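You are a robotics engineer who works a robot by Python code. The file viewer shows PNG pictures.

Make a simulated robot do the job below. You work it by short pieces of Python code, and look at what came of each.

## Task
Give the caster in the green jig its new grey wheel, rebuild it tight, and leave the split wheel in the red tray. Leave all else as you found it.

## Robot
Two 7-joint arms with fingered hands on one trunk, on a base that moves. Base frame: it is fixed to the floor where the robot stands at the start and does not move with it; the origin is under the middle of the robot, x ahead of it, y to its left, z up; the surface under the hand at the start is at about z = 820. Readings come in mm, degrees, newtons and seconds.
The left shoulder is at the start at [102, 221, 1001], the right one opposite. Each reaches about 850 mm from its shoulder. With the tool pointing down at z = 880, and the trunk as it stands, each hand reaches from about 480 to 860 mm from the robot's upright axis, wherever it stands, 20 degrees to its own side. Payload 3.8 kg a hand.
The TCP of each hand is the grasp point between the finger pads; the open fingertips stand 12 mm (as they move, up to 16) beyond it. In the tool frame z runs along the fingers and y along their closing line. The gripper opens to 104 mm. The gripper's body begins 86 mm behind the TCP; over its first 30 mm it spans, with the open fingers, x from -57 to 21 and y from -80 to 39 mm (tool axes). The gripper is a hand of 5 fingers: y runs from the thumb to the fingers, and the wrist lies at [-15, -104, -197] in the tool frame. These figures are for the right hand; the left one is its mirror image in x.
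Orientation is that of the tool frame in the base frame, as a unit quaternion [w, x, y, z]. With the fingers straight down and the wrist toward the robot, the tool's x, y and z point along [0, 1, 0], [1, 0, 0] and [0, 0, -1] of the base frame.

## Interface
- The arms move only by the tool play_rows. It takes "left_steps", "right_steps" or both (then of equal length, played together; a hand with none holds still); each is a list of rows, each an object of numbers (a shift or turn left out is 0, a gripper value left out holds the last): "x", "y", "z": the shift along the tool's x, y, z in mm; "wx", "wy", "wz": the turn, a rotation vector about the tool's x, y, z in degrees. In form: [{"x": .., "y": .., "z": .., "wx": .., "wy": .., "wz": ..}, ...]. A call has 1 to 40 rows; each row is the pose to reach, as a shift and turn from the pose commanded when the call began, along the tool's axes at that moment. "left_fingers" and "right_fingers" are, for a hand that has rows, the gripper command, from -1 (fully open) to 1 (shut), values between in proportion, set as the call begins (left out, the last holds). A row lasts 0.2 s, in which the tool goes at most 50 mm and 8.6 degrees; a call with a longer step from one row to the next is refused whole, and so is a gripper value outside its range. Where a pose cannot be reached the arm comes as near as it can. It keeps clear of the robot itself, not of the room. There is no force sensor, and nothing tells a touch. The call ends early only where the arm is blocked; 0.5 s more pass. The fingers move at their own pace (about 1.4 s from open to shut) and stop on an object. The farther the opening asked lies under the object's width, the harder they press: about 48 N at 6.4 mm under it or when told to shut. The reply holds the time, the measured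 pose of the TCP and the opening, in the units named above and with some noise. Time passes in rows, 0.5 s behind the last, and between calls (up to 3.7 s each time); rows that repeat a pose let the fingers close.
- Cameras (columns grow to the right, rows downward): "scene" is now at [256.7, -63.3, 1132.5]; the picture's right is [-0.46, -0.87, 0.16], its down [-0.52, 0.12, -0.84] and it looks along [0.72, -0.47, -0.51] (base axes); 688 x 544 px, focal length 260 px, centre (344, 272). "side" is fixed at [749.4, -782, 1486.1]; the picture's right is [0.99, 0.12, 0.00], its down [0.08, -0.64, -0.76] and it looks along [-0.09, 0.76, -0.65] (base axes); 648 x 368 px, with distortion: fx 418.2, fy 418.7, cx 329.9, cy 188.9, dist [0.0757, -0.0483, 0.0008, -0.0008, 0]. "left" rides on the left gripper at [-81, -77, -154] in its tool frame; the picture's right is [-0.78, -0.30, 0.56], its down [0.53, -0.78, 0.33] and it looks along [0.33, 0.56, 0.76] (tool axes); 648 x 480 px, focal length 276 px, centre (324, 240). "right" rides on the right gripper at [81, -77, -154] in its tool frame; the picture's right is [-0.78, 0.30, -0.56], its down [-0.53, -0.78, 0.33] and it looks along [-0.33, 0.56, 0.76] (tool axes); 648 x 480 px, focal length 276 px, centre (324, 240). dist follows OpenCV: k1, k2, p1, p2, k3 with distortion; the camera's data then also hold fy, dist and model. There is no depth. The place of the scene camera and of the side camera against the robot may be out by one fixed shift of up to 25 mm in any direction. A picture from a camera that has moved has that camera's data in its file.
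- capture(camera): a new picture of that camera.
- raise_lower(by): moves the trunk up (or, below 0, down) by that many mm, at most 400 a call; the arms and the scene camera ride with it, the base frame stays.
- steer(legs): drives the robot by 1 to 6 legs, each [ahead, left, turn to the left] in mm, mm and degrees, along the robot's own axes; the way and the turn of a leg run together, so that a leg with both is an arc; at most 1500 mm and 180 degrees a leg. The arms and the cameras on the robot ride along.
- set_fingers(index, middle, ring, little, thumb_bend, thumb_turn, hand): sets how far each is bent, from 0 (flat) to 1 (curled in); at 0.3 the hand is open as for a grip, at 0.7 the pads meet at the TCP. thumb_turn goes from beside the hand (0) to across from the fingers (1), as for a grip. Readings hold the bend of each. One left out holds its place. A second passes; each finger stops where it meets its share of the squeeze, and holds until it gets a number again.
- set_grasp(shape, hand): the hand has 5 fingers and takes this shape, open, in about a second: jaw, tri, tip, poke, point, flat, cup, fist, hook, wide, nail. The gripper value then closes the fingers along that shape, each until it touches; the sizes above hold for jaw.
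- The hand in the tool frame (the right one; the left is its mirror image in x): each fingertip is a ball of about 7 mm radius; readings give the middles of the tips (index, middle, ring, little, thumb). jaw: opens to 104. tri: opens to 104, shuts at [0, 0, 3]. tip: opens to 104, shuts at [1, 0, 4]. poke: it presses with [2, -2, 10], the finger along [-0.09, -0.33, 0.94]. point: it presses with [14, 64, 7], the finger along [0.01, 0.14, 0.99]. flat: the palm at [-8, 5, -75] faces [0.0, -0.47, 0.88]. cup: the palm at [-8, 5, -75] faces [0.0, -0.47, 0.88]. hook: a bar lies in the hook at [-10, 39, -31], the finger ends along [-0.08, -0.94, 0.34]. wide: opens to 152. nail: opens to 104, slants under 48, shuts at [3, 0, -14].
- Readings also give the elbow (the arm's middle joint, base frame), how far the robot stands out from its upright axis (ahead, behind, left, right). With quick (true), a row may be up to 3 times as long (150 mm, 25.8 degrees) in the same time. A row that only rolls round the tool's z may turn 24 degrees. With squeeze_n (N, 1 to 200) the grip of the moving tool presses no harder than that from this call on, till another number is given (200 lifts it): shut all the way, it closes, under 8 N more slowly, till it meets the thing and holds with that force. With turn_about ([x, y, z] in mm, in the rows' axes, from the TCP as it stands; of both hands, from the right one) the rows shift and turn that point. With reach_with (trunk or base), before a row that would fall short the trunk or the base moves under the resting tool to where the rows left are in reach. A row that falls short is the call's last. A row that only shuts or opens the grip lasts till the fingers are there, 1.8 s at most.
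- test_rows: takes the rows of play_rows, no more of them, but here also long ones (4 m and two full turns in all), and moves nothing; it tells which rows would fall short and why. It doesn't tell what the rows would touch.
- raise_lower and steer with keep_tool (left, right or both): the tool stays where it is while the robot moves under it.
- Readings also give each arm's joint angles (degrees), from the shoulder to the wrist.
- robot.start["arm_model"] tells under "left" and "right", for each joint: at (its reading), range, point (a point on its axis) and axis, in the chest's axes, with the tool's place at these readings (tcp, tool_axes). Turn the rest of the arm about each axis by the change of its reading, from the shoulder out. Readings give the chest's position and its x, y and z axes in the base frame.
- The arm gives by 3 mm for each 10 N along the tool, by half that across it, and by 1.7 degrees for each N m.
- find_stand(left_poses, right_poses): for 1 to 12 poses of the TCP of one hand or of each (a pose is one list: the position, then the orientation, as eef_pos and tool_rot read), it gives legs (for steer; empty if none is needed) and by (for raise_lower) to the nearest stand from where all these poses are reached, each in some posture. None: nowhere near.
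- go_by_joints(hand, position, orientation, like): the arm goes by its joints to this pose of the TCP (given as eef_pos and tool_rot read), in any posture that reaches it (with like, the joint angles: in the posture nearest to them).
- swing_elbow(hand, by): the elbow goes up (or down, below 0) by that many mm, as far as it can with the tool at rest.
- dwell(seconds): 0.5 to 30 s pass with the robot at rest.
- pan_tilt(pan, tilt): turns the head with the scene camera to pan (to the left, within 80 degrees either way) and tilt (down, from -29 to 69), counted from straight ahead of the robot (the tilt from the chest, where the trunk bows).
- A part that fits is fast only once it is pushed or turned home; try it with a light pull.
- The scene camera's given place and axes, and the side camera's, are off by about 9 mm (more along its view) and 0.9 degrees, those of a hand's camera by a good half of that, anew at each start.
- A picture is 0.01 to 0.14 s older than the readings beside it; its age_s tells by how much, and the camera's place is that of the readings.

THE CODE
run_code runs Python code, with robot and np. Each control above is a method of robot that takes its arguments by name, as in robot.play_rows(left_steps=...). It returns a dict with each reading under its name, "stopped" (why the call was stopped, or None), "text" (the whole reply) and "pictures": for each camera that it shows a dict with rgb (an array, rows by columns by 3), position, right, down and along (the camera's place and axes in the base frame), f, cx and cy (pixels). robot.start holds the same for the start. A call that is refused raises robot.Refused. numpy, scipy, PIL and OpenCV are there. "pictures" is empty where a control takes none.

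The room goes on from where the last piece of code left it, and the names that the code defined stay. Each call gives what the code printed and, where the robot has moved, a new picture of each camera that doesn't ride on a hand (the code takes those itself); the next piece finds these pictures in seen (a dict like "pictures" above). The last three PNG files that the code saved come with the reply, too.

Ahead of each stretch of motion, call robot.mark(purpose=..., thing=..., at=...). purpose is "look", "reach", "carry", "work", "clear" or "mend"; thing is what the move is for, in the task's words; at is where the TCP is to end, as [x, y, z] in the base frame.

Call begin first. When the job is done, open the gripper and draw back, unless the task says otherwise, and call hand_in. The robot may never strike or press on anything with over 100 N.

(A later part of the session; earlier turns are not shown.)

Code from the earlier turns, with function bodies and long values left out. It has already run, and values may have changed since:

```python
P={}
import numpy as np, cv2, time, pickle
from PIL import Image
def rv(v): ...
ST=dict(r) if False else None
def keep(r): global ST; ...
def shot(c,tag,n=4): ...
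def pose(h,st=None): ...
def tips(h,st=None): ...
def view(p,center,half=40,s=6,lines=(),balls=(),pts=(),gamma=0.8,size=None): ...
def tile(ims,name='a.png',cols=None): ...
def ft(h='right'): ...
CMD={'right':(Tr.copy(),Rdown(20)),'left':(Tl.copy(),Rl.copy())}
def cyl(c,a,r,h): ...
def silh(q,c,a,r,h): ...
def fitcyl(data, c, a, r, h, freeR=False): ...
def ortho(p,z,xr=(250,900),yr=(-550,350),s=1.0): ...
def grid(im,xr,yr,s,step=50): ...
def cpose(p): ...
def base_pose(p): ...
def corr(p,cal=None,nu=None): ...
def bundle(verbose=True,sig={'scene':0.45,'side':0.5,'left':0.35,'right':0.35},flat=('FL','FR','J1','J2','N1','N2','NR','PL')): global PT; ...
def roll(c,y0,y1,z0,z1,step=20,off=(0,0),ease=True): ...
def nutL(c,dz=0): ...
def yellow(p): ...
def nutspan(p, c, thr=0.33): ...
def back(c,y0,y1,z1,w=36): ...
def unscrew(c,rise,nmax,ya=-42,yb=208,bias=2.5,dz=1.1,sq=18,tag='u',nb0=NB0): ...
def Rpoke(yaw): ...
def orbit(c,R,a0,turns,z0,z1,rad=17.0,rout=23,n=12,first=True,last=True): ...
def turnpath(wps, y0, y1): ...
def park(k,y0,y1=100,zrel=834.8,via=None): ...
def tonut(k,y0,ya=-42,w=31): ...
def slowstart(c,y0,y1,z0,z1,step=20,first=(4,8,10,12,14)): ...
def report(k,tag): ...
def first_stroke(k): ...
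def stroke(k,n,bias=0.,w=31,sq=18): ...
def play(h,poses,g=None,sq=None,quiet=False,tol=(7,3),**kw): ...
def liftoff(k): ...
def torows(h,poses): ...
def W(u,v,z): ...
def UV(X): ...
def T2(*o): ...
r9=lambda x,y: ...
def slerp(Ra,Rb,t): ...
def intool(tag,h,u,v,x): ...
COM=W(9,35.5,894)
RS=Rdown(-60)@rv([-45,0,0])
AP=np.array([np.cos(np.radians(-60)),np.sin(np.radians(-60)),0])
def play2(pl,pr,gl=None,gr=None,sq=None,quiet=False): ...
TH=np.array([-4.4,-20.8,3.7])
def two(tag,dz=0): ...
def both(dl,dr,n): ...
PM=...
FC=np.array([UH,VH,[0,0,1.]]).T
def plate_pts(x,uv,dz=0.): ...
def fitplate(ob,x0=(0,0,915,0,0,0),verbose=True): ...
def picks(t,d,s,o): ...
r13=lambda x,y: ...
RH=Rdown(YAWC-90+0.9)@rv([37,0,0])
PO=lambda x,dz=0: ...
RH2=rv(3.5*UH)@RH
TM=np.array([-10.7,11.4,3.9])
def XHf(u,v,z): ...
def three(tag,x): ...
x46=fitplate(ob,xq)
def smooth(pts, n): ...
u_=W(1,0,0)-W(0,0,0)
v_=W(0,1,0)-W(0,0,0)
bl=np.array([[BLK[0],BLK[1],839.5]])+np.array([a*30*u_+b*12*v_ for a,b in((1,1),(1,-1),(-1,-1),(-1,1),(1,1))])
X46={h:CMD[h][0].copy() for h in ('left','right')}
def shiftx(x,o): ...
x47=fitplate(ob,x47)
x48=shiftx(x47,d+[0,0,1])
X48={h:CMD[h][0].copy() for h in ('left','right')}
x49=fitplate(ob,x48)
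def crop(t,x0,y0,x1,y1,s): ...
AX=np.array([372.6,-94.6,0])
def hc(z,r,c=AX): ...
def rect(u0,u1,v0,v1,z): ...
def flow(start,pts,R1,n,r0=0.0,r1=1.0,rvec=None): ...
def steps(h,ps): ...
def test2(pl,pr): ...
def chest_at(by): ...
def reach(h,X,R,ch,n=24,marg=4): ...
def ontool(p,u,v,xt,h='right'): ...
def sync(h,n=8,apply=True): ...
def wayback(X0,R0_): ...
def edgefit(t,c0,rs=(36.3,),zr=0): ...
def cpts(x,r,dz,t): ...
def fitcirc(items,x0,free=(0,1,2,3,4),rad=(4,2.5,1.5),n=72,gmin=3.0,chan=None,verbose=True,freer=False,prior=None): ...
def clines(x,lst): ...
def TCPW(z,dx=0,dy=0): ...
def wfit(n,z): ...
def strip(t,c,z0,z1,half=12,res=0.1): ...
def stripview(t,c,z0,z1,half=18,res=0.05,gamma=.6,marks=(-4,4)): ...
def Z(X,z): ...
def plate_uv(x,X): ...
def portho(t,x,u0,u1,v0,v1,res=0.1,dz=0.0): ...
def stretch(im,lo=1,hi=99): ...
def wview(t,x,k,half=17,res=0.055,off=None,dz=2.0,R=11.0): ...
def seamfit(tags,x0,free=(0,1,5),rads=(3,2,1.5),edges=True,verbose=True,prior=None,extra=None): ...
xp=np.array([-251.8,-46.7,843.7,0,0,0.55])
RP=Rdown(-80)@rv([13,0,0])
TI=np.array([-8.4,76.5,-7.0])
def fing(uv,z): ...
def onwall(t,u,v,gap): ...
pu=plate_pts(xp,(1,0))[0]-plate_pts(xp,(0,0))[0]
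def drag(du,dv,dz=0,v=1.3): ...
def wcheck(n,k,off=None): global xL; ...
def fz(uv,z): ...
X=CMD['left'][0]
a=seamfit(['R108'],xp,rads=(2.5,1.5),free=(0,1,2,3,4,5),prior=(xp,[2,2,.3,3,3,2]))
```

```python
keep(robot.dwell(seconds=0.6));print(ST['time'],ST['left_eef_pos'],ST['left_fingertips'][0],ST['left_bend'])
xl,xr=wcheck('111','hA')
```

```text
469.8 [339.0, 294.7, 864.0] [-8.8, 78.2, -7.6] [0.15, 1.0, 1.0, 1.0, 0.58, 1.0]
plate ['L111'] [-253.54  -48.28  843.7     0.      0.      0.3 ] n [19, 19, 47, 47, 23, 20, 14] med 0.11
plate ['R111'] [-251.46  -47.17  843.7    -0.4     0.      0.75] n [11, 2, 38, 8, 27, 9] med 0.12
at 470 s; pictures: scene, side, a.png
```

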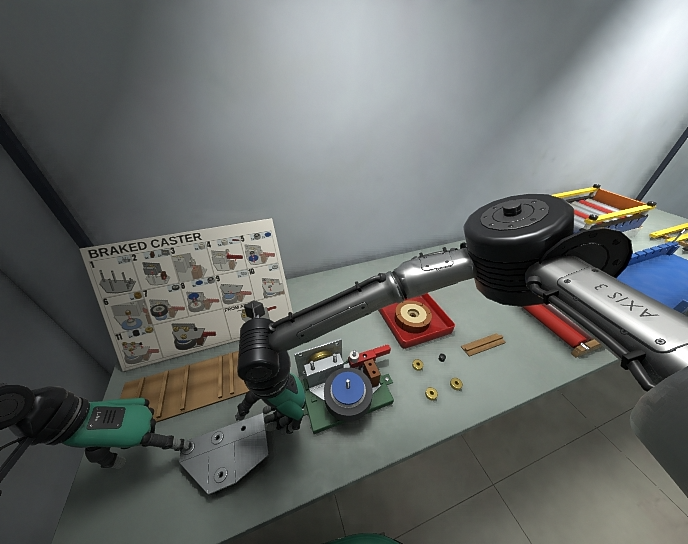

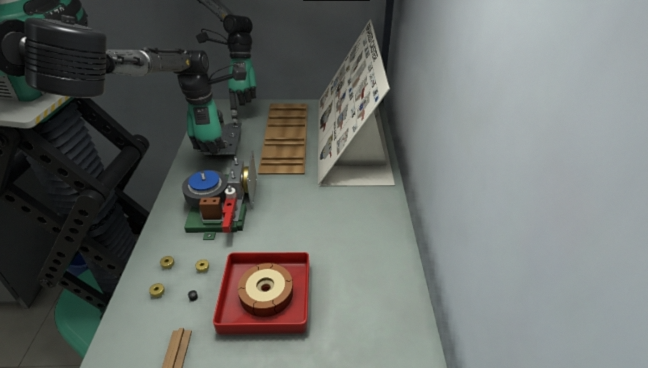

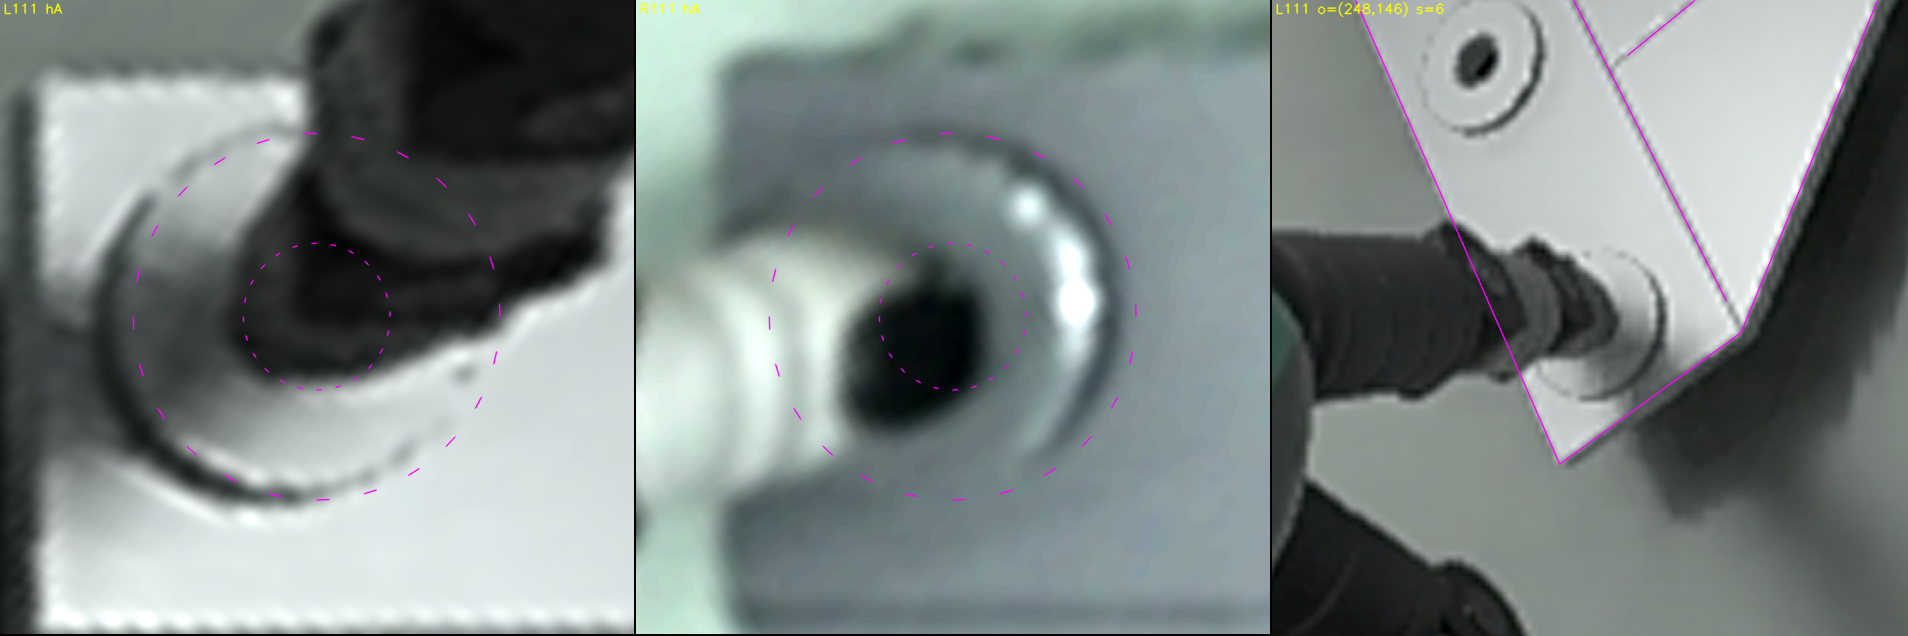

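```python
drag(2.1,-0.4,0,v=0.7)
xl,xr=wcheck('112','hA')
```

```text
left t 470.6 pos [338.4 293.7 863. ] yaw -80.4 err [-0.65  0.18  0.2 ] [-0.07 -0.2  -0.21] w 86.8 
tip [-9.1, 77.9, -6.5] 0.15 [-59.12  62.02] 851.9247504582808
plate ['L112'] [-253.88  -47.77  843.7     0.      0.      0.38] n [19, 19, 47, 44, 24, 20, 14] med 0.11
plate ['R112'] [-251.43  -47.2   843.7    -0.35    0.      0.74] n [10, 2, 40, 8, 27, 8] med 0.10
at 471 s; pictures: scene, side, a.png
```

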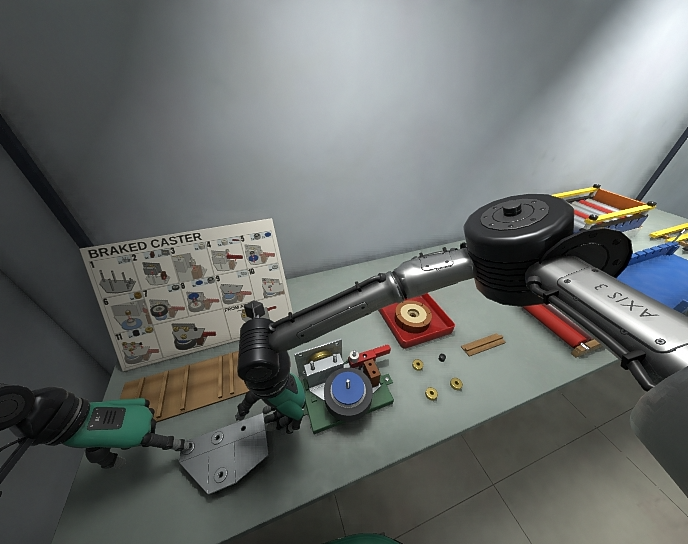

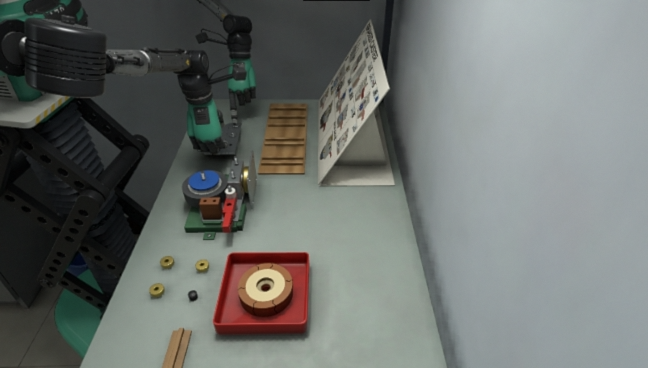

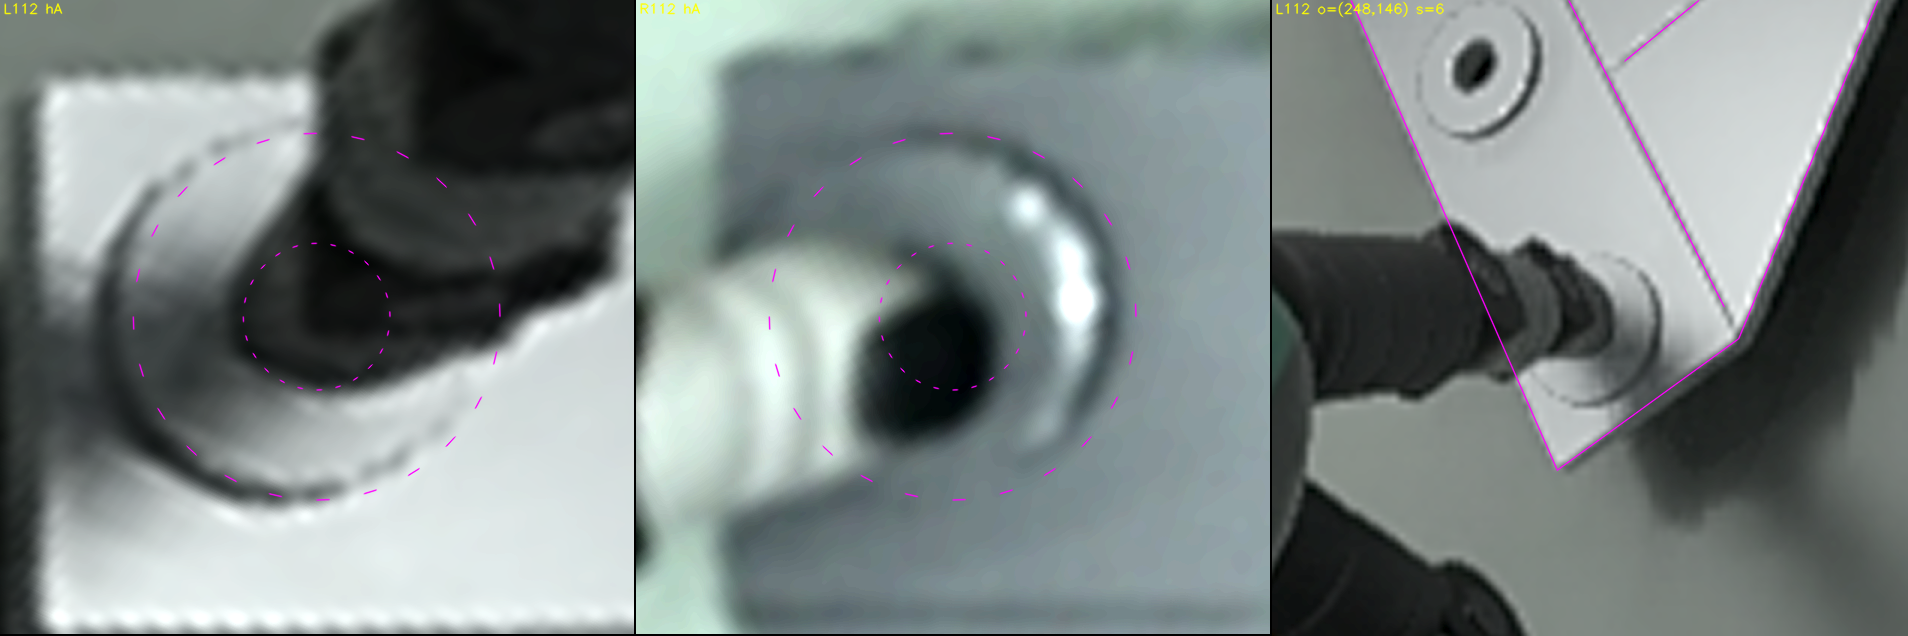

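```python
drag(1.8,0.1,0,v=0.6)
xl,xr=wcheck('113','hA')
```

```text
left t 471.6 pos [337.9 292.  862.5] yaw -80.4 err [-1.53  0.25 -0.3 ] [-0.07 -0.2  -0.21] w 86.8 
tip [-9.1, 77.9, -6.5] 0.15 [-57.52  61.26] 851.4247504582808
plate ['L113'] [-254.33  -48.97  843.7     0.      0.      0.41] n [19, 19, 47, 44, 22, 20, 14] med 0.12
plate ['R113'] [-251.5   -47.23  843.7    -0.36    0.      0.75] n [10, 2, 40, 8, 27, 6] med 0.10
at 472 s; pictures: scene, side, a.png
```

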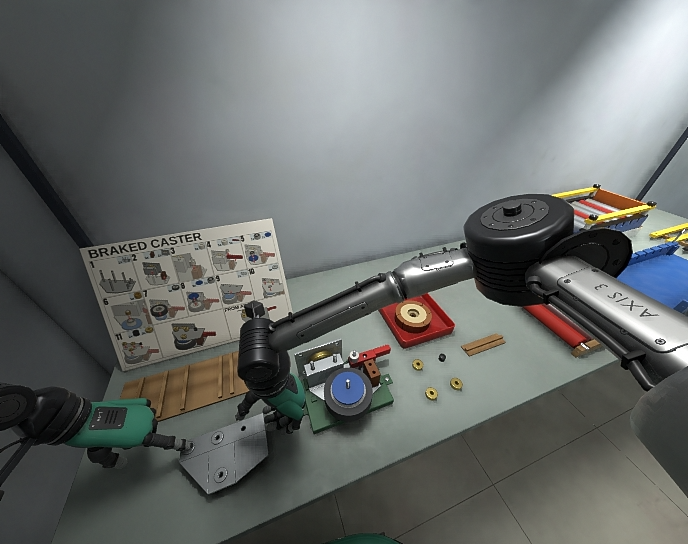

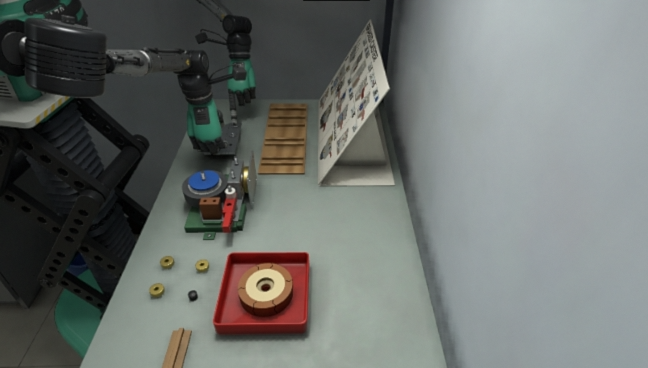

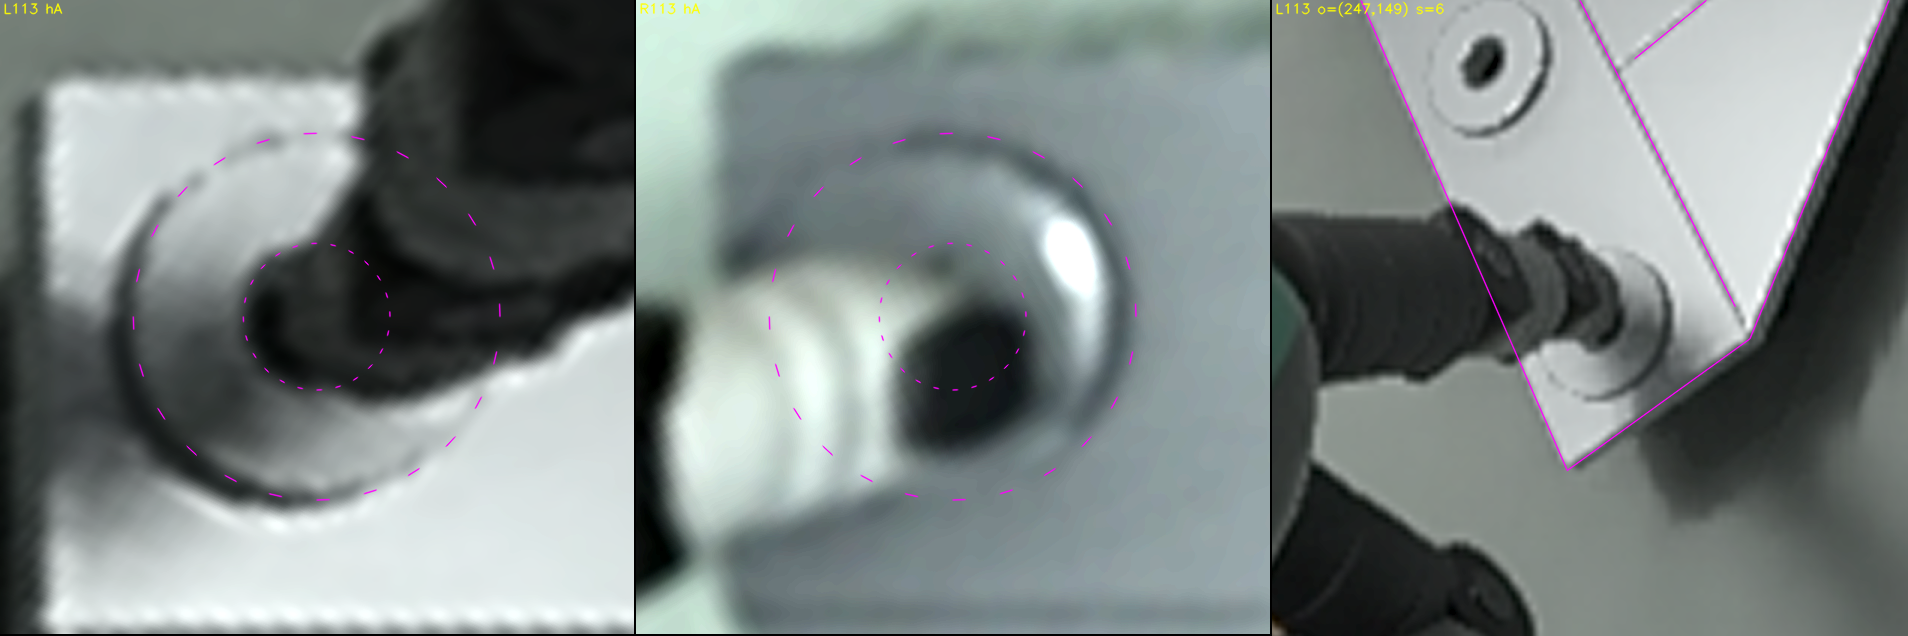

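```python
drag(1.1,0.2,0,v=0.6)
xl,xr=wcheck('114','hA')
```

```text
left t 472.2 pos [338.4 290.6 861.9] yaw -80.4 err [-1.39 -0.1  -0.9 ] [-0.08 -0.09 -0.19] w 86.8 
tip [-9.0, 78.0, -7.7] 0.15 [-55.69  61.64] 851.9770938546927
plate ['L114'] [-254.35  -48.62  843.7     0.      0.      0.34] n [19, 19, 47, 44, 25, 20, 14] med 0.19
plate ['R114'] [-251.56  -47.15  843.7    -0.32    0.      0.72] n [8, 2, 42, 8, 27, 6] med 0.10
at 472 s; pictures: scene, side, a.png
```

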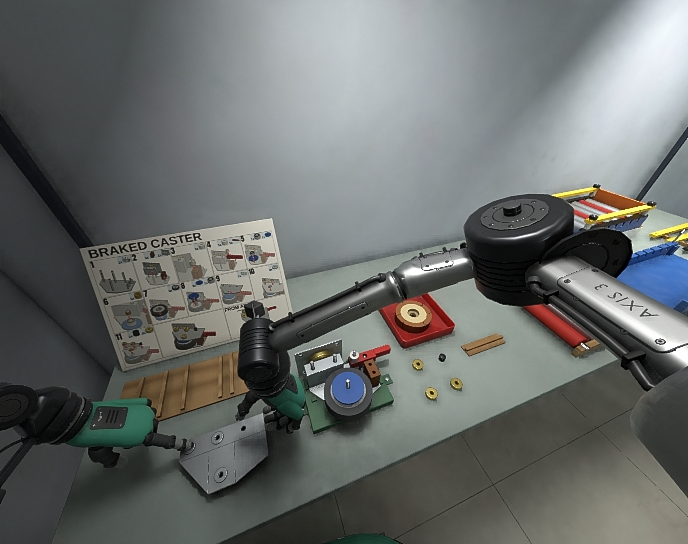

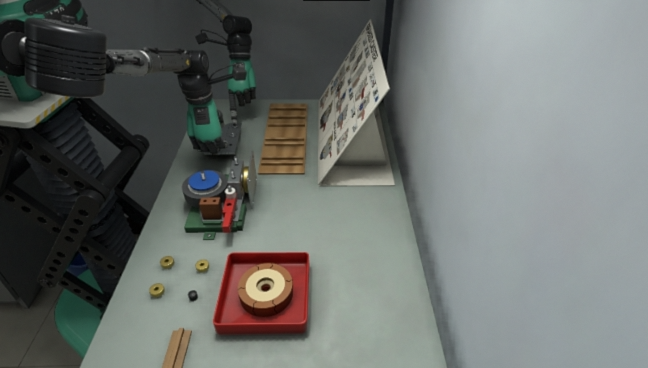

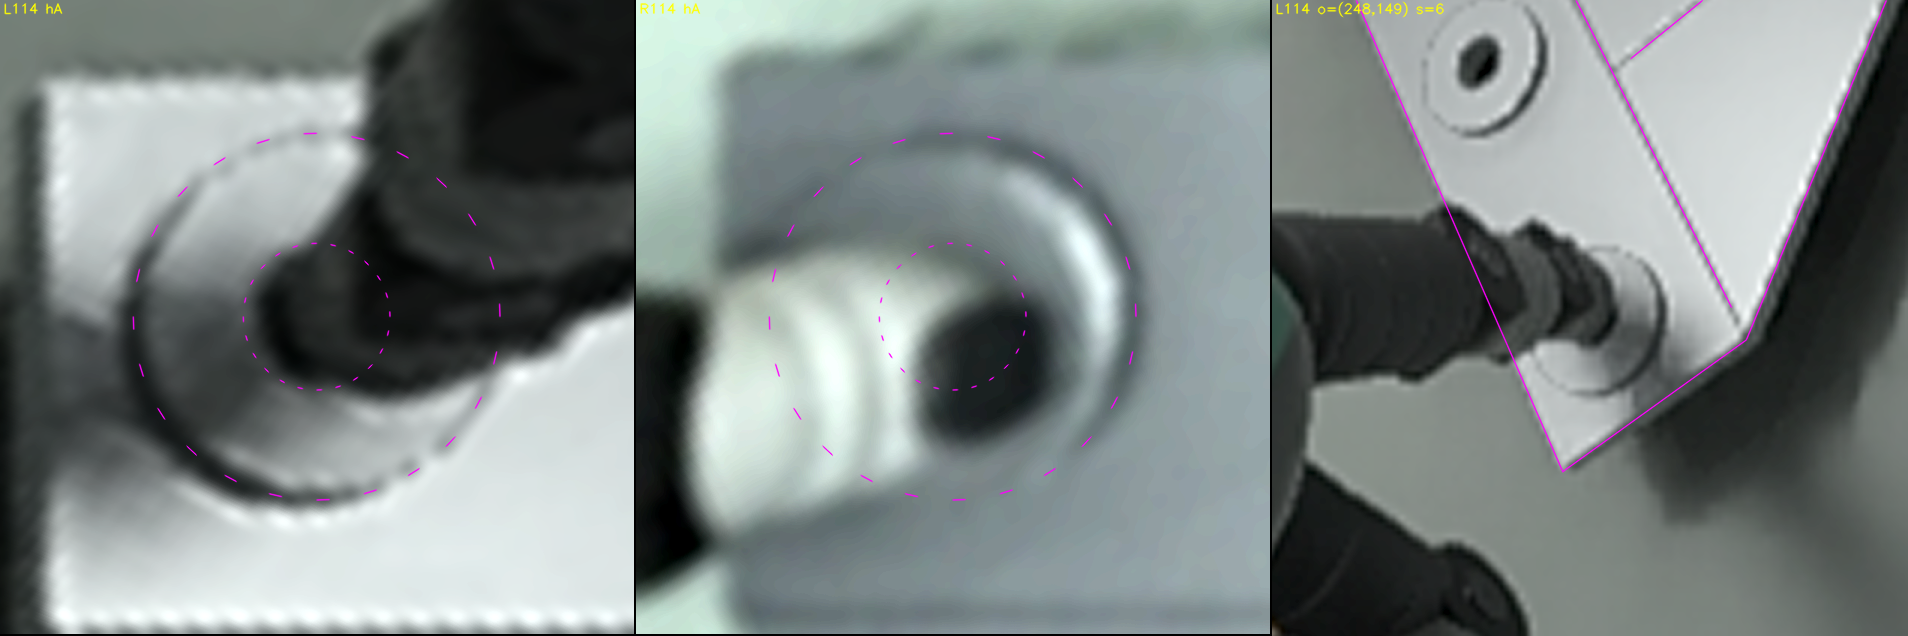

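```python
print([k for k in P if k[-2:] in('44','45','46','47','48','49')])
tile([P[k]['rgb'][:480,:648] for k in ['L46','R46','L47','R47','L48','R48'] if k in P],'a.png',cols=2)
print('x46',x46,'X46',X46,'x47',x47,'x48',x48,'x49',x49)
print(RS,RH2,AP,RH,TH,TI,TM)
for h in('left','right'):print(h,ST[h+'_fingertips'],ST[h+'_bend'])
TL=np.array(ST['left_fingertips']);TR=np.array(ST['right_fingertips'])
for i in range(5):
    a=X48['right']+RH2@TR[i];b=X48['left']+RS@TL[i]
    print(i,'R',plate_uv(x48,a),a[2].round(1),'L',plate_uv(x48,b),b[2].round(1))
print(FC,u_,v_,W(0,0,0),AX,COM)
```

```text
['R44', 'L44', 'R45', 'L45', 'R46', 'L46', 'SD46', 'S46', 'R47', 'L47', 'S47', 'SD47', 'R48', 'L48', 'S48', 'SD48', 'R49', 'L49', 'S49', 'SD49']
x46 [-12.11  10.67 935.75   1.02   0.01   1.51] X46 {'left': array([409.57, -47.24, 940.62]), 'right': array([ 450.01, -132.37,  933.4 ])} x47 [-251.62  -43.16  872.76    5.16    1.04    2.39] x48 [-251.62  -46.96  843.5     0.      0.      2.39] x49 [-252.12  -47.68  842.98   -0.35   -0.19    0.97]
[[ 0.87  0.35  0.35]
 [ 0.5  -0.61 -0.61]
 [ 0.    0.71 -0.71]] [[ 0.99  0.16 -0.05]
 [ 0.16 -0.78  0.6 ]
 [ 0.06 -0.6  -0.8 ]] [ 0.5  -0.87  0.  ] [[ 0.99  0.13 -0.1 ]
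 [ 0.16 -0.79  0.59]
 [ 0.   -0.6  -0.8 ]] [ -4.4 -20.8   3.7] [-8.4 76.5 -7. ] [-10.7  11.4   3.9]
left [[-9.0, 78.0, -7.7], [10.4, -6.4, -57.7], [24.8, -9.5, -62.1], [37.5, -10.1, -66.4], [-0.5, -21.5, 2.4]] [0.15, 1.0, 1.0, 1.0, 0.58, 1.0]
right [[6.7, 10.2, 3.9], [-10.8, 10.8, 3.4], [-26.4, 12.0, 0.9], [-43.0, 27.8, -11.2], [-1.0, -40.3, 2.6]] [0.68, 0.67, 0.66, 0.56, 0.53, 1.0]
0 R [68.86 60.86] 832.6 L [21.61 37.73] 909.2
1 R [69.19 43.38] 831.6 L [-74.48  24.54] 884.9
2 R [71.25 27.67] 831.9 L [-84.26  36.37] 885.8
3 R [90.71 10.58] 831.0 L [-91.73  47.2 ] 888.4
4 R [29.05 52.29] 863.4 L [-40.85  24.8 ] 831.7
[[ 0.14  0.99  0.  ]
 [-0.99  0.14  0.  ]
 [ 0.    0.    1.  ]] [ 0.14 -0.99  0.  ] [0.99 0.14 0.  ] [372.8 -94.5   0. ] [372.6 -94.6   0. ] [409.22 -98.31 894.  ]
at 472 s; pictures: a.png
```

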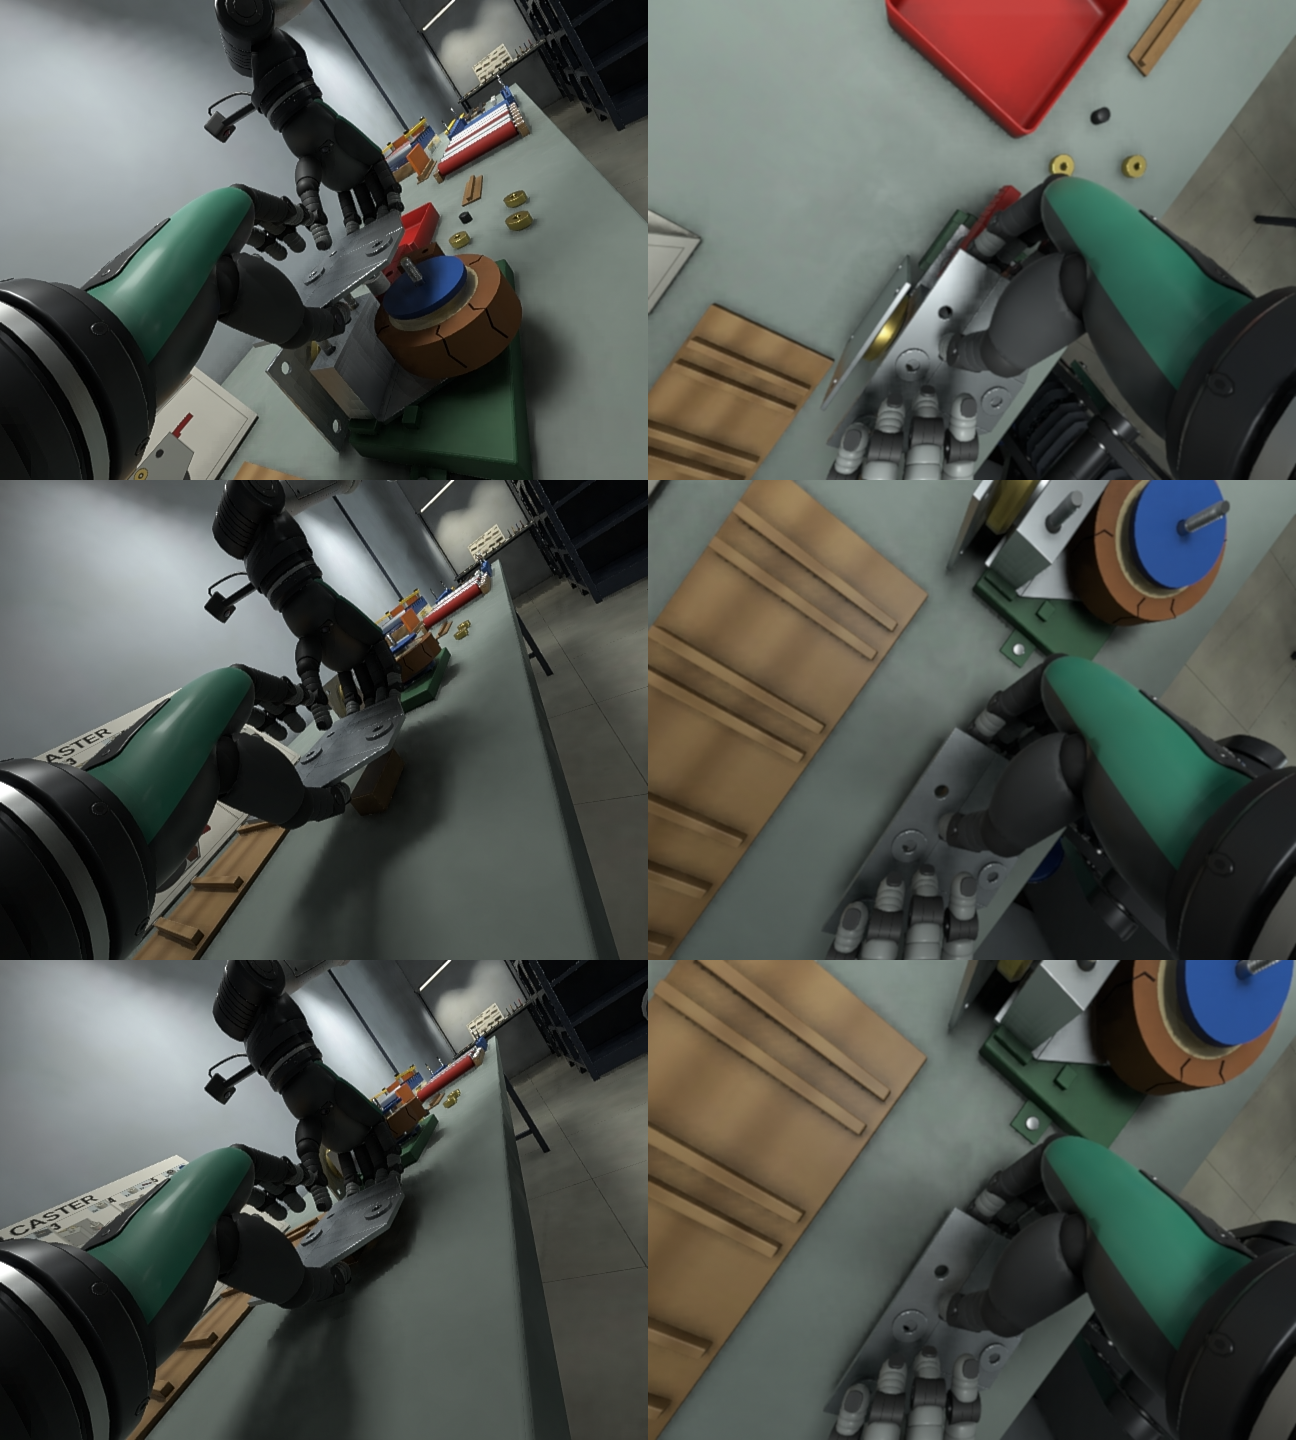

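```python
import linecache
X=CMD['left'][0]
robot.mark(purpose='clear',thing='washer on the side plate',at=(X+[0,0,30]).round(1).tolist())
ps=[(X-0.3*pu*min(1,d/3)+[0,0,d],RP) for d in(1.2,3,6,11,18,26)]
play('left',ps)
xl,xr=wcheck('115','hA')
tile([wview('L115',xl,k,half=19,res=0.06,dz=2.4) for k in('hA','hB','hC')]+[wview('R115',xr,k,half=19,res=0.06,dz=2.4) for k in('hA','hB','hC')],'a.png',cols=3)
```

```text
left t 473.7 pos [340.4 292.  888.1] yaw -80.4 err [ 0.65  1.   -0.7 ] [-0.07 -0.2  -0.21] w 86.8 
plate ['L115'] [-253.11  -47.48  843.7     0.      0.      0.25] n [19, 19, 47, 47, 25, 20, 14] med 0.19
plate ['R115'] [-251.6   -47.19  843.7    -0.38    0.      0.7 ] n [7, 2, 42, 8, 27, 10] med 0.10
at 474 s; pictures: scene, side, a.png
```

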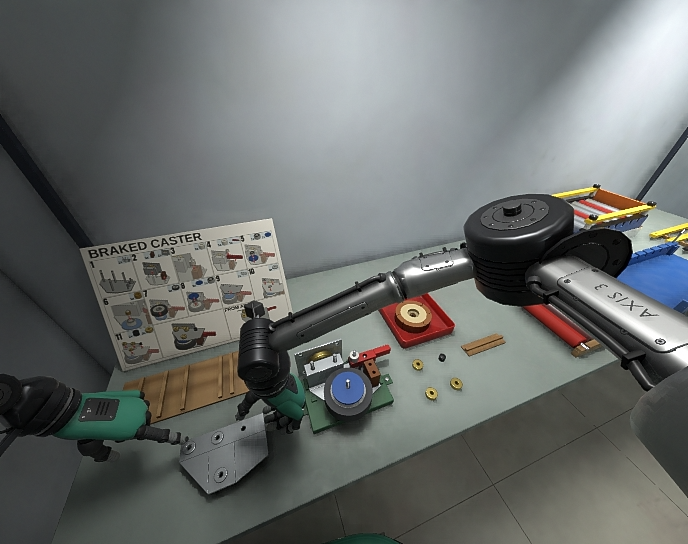

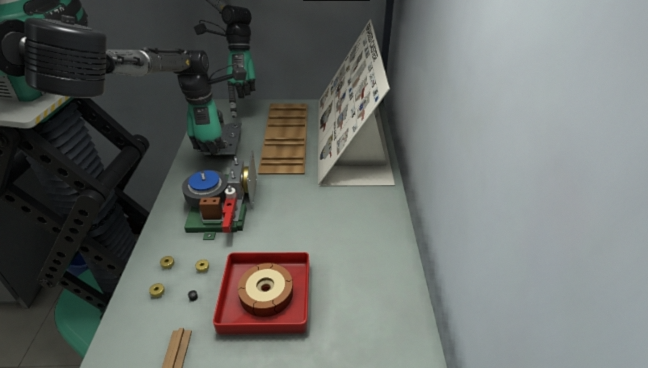

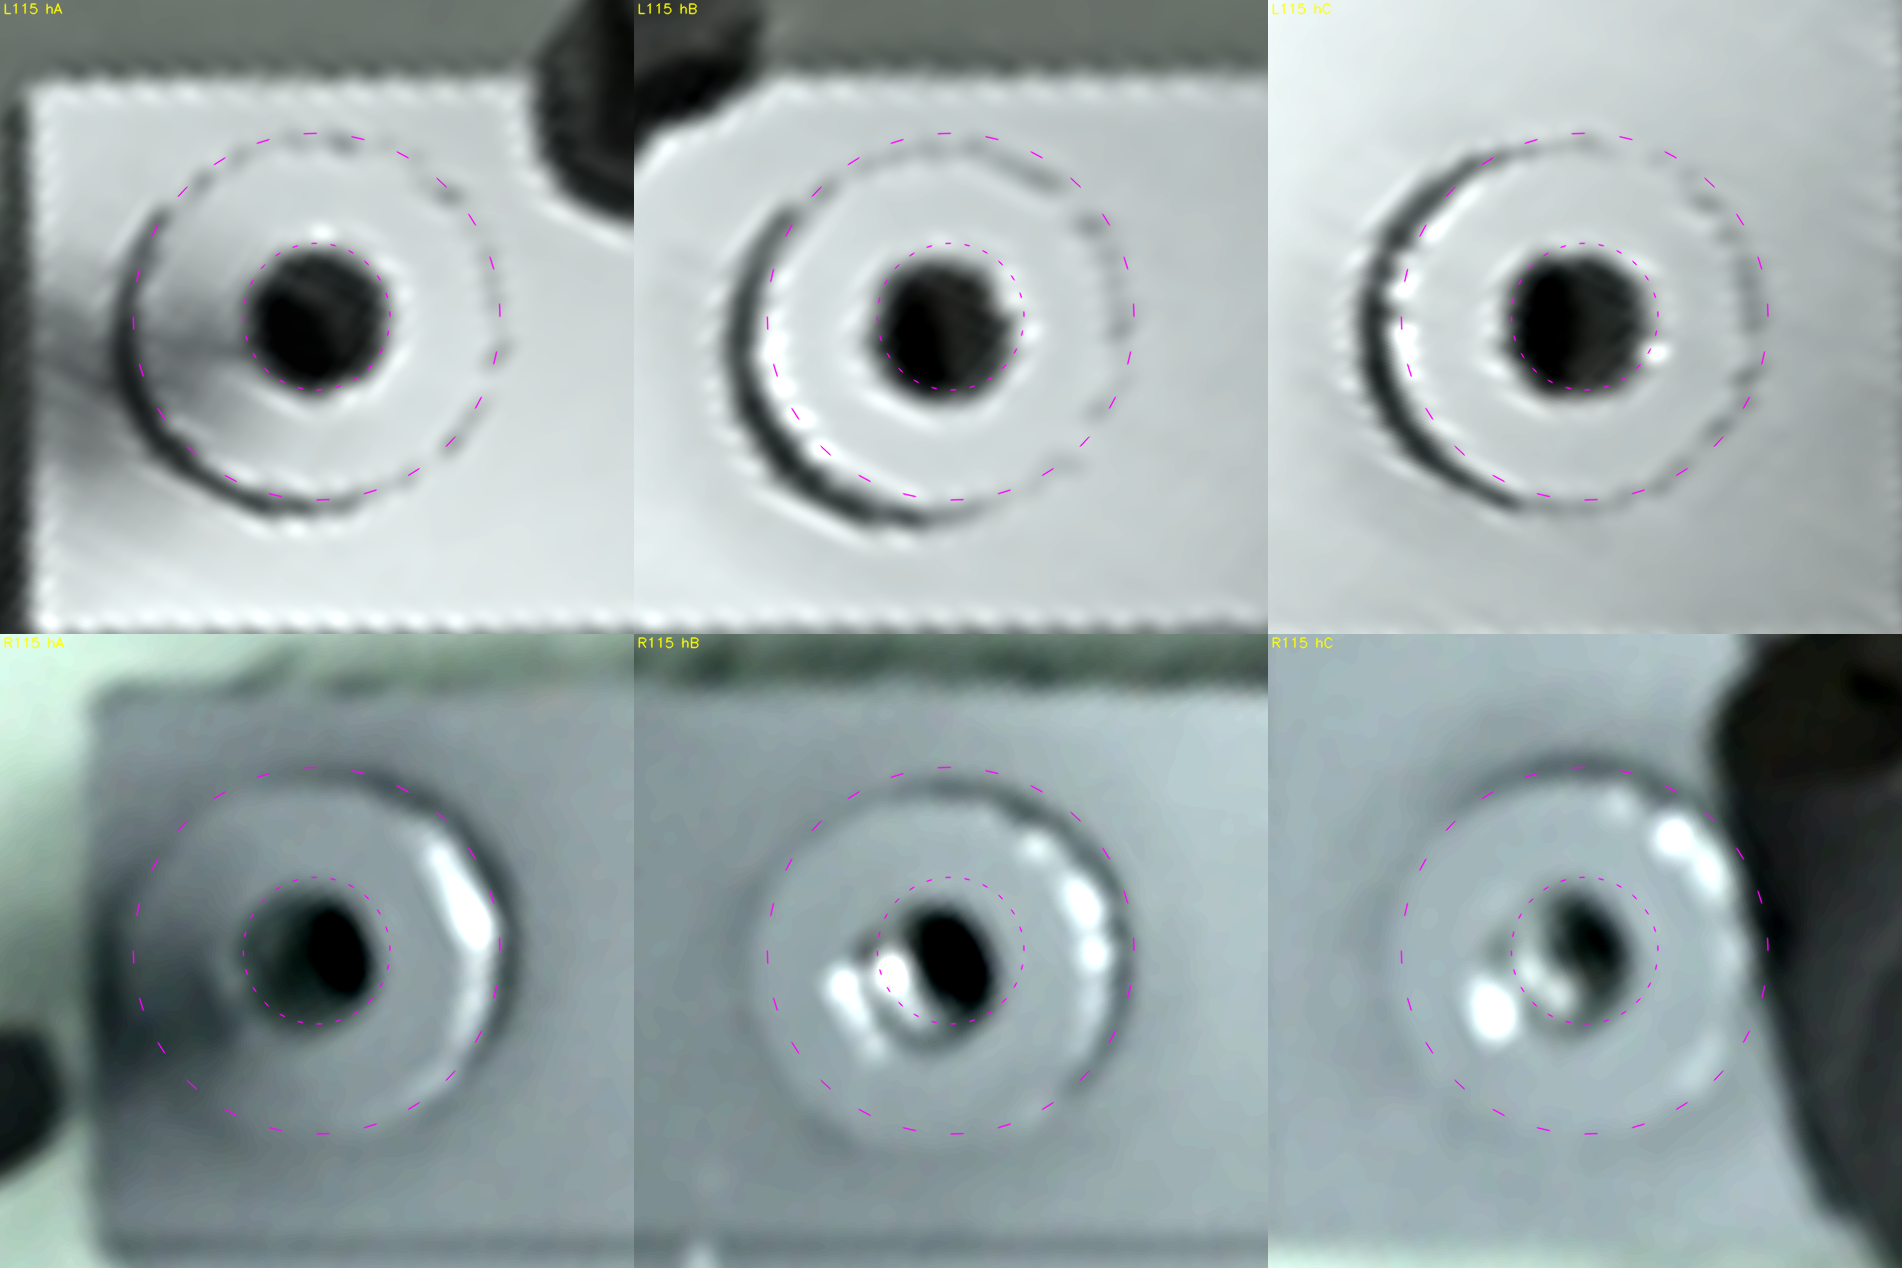

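```python
xp=np.array([-251.5,-47.1,843.7,0,0,0.6])
TL=np.array([-0.5,-21.5,2.4]);TR=np.array(ST['right_fingertips']);TM2=TR[1]
o=X48['left']+RS@TH;print('old thumb',plate_uv(x48,o),o[2],'old middle',plate_uv(x48,X48['right']+RH2@TM),(X48['right']+RH2@TM)[2])
def PP(x,u,v,z): p=plate_pts(x,(u,v))[0];p[2]=z;return p
XLin=PP(xp,-44.0,27.0,831.0)-RS@TL
RH3=rv(-3.0*u_)@RH2
XRin=PP(xp,70.3,47.0,830.9)-RH3@TM2
for i in range(5):
    a=XRin+RH3@TR[i];print(i,plate_uv(xp,a),a[2].round(1))
print(XLin,XRin)
# block outline in plate frame
print([plate_uv(xp,b).round(0) for b in bl])
XLpre=XLin-26*AP;XRpre=XRin+22*pu
pl=flow(CMD['left'],[XLpre-50*AP+[0,0,55],XLpre-22*AP+[0,0,4],XLpre],RS,13,0,0.8)
pr=flow(CMD['right'],[XRpre+[0,0,35],XRpre],RH3,13,0,0.6)
print(steps('left',pl),steps('right',pr))
for (X,R) in pl:print(np.round([np.r_[plate_uv(xp,X+R@t),(X+R@t)[2]] for t in np.array(ST['left_fingertips'])[[0,4]]]).tolist())
D=W(0,0,922)-plate_pts(xp,(0,0))[0]
way=[np.zeros(3),np.array([0,0,106.]),D*[.5,.5,0]+[0,0,106],D*[1,1,0]+[0,0,106],D,D-[0,0,16]]
test2(pl+[(XLin+w,RS) for w in way],pr+[(XRin+w,RH3) for w in way])
```

```text
old thumb [-38.22  21.59] 831.3 old middle [69.37 43.52] 830.8
0 [69.43 64.5 ] 831.0
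1 [70.3 47. ] 830.9
2 [72.84 31.4 ] 832.0
3 [92.83 14.91] 832.1
4 [29.92 56.31] 862.4
[317.14 183.81 847.9 ] [356.85  93.6  840.21]
[array([44., 46.]), array([44., 22.]), array([-16.,  23.]), array([-16.,  47.]), array([44., 46.])]
(np.float64(18.4), np.float64(7.6)) (np.float64(7.2), np.float64(0.5))
[[-55.0, 64.0, 884.0], [-155.0, 68.0, 890.0]]
[[-53.0, 63.0, 891.0], [-153.0, 64.0, 889.0]]
[[-50.0, 58.0, 900.0], [-150.0, 57.0, 888.0]]
[[-46.0, 51.0, 910.0], [-144.0, 47.0, 887.0]]
[[-42.0, 40.0, 920.0], [-136.0, 33.0, 886.0]]
[[-36.0, 27.0, 928.0], [-125.0, 17.0, 883.0]]
[[-29.0, 18.0, 929.0], [-111.0, 5.0, 872.0]]
[[-25.0, 20.0, 920.0], [-101.0, 7.0, 856.0]]
[[-20.0, 24.0, 914.0], [-90.0, 10.0, 843.0]]
[[-16.0, 28.0, 911.0], [-80.0, 13.0, 836.0]]
[[-11.0, 31.0, 910.0], [-73.0, 16.0, 832.0]]
[[-8.0, 32.0, 909.0], [-70.0, 17.0, 831.0]]
[[-6.0, 32.0, 908.0], [-68.0, 18.0, 831.0]]
every row is in reach
left fingertips at the last pose, as now bent (base frame): [[417.0, -106.0, 971.0], [386.0, -14.0, 946.0], [396.0, -2.0, 947.0], [405.0, 7.0, 950.0], [393.0, -47.0, 892.0]]
right fingertips at the last pose, as now bent (base frame): [[447.0, -154.0, 893.0], [430.0, -156.0, 893.0], [415.0, -162.0, 894.0], [402.0, -184.0, 895.0], [433.0, -115.0, 924.0]]
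at 474 s; pictures: scene, side
```

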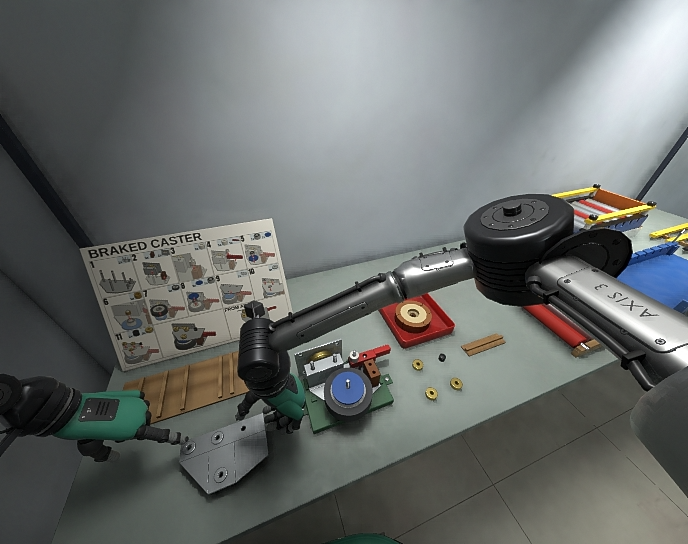

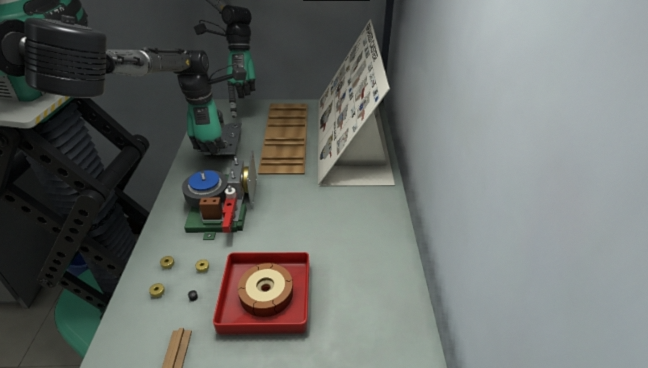

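```python
XLin=PP(xp,-43.2,27.5,831.0)-RS@TL
XLpre=XLin-26*AP;XRpre=XRin+24*pu
pl=flow(CMD['left'],[XLpre-50*AP+[0,0,55],XLpre-22*AP+[0,0,4],XLpre],RS,14,0,0.8)
pr=flow(CMD['right'],[XRpre+[0,0,35],XRpre],RH3,14,0,0.6)
robot.mark(purpose='reach',thing='side plate of the caster',at=XRin.round(1).tolist())
play2(pl,pr)
print(ST['left_elbow'],ST['right_elbow']);ft('left');ft()
shot('left','L116',6);shot('right','R116',6)
def plv(n,x,name='a.png'):
    c=plate_pts(x,(5,35))[0]
    tile([view(P['R'+n],c,130,3.4,lines=[PO(x)],balls=tips('right')[:4],gamma=.7),view(P['L'+n],c,88,5,lines=[PO(x)],balls=np.vstack([tips('left')[4:],tips('right')[:4]]),gamma=.55)],name)
xr=seamfit(['R116'],xp,rads=(3,2,1.5),free=(0,1,2,3,4,5),prior=(xp,[2,2,2,1,1,1]))
plv('116',xp)
```

```text
left t 475.4 [319.5 272.2 890.5] err [14.75 66.59 42.6 ] [ 34.26  12.36 -11.77] w 86.5
right t 475.4 [360.3  71.4 879.1] err [-0.23  1.51 38.89] [ 0.05 -1.25  0.05] w 36.6
time: 475.4
left_eef_pos: [319.5, 272.2, 890.5]
left_tool_rot: [0.072, 0.986, 0.146, 0.032]
left_gripper_width: 86.5
left_shape: fingers
left_bend: [0.15, 1.0, 1.0, 1.0, 0.58, 1.0]
left_fingertips: [[-8.4, 78.2, -7.2], [10.4, -6.4, -57.7], [24.8, -9.5, -62.1], [37.5, -10.1, -66.4], [-0.5, -21.5, 2.4]]
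left_joint angles: [13.5, 90.6, -49.4, 115.4, -48.3, 32.3, 91.1]
left_elbow: [42.8, 514.6, 1264.9]
right_eef_pos: [360.3, 71.4, 879.1]
right_tool_rot: [-0.316, 0.945, 0.081, -0.011]
right_gripper_width: 36.6
right_shape: fingers
right_bend: [0.68, 0.67, 0.67, 0.56, 0.53, 1.0]
right_fingertips: [[6.7, 10.2, 3.9], [-10.8, 10.8, 3.4], [-26.4, 12.0, 0.9], [-43.0, 27.8, -11.2], [-1.0, -40.3, 2.6]]
right_joint angles: [85.6, 14.1, -113.2, 99.0, 77.5, -66.5, 170.0]
right_elbow: [306.3, -268.0, 1237.1]
left joints allow a turn about the tool's z of: [240.0, -150.0]
right joints allow a turn about the tool's z of: [10.0, -130.0]
trunk travel left (down, up): [-348.0, 108.0]
robot x, y, heading: [0.6, -3.9, 0.2]
stands out: [396.0, 332.0, 577.0, 331.0]
chest position: [-19.8, -0.5, 1277.4]
chest axes: [[0.9995, 0.0001, -0.0323], [-0.0001, 1.0, 0.0], [0.0323, 0.0, 0.9995]]
head pan, tilt: [-11.9, 36.0]
stopped in row 6 (left hand): the arm was blocked; the commanded pose is now the measured one
Traceback (most recent call last):
  File "code195", line 6, in <module>
    play2(pl,pr)
    ~~~~~^^^^^^^
  File "code78", line 11, in play2
    if r['stopped'] or 'short' in r['text']:print(r['text']);raise RuntimeError('stopped')
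                                                             ^^^^^^^^^^^^^^^^^^^^^^^^^^^^^
RuntimeError: stopped
at 475 s; pictures: scene, side
```

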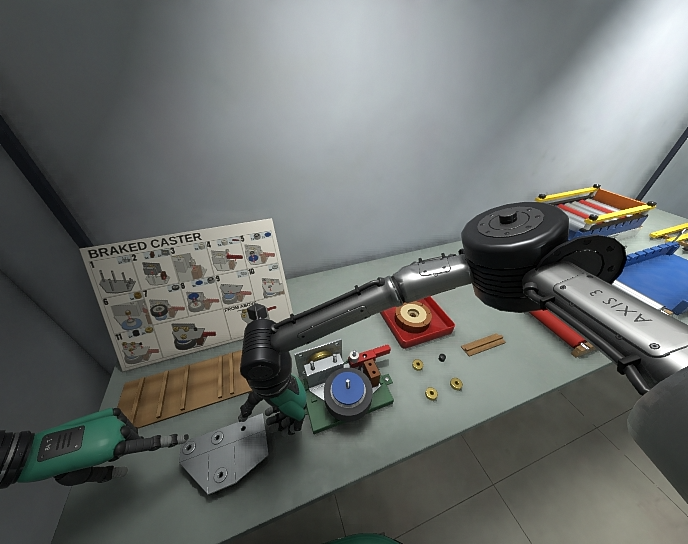

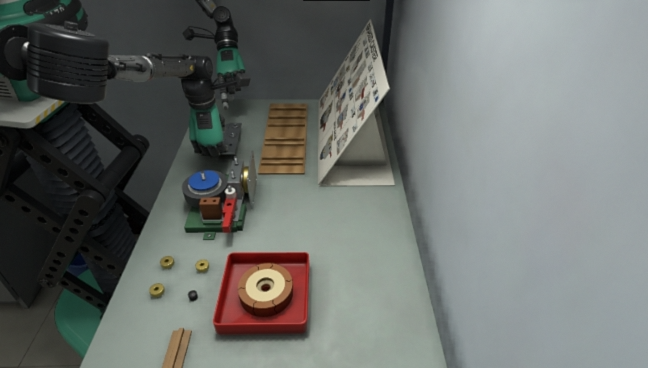

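```python
CMD['left']=pose('left');CMD['right']=pose('right')
shot('scene','S116',6);shot('side','SD116',6);shot('left','L116',6);shot('right','R116',6)
def g_(t,gm=.5): return (255*(P[t]['rgb']/255.)**gm).astype(np.uint8)
Image.fromarray(cv2.resize(g_('SD116'),None,fx=2.5,fy=2.5,interpolation=cv2.INTER_CUBIC)).save('a.png')
Image.fromarray(cv2.resize(g_('S116'),None,fx=2,fy=2,interpolation=cv2.INTER_CUBIC)).save('b.png')
tile([g_('L116'),g_('R116')],'c.png')
```

```text
at 475 s; pictures: a.png, b.png, c.png
```

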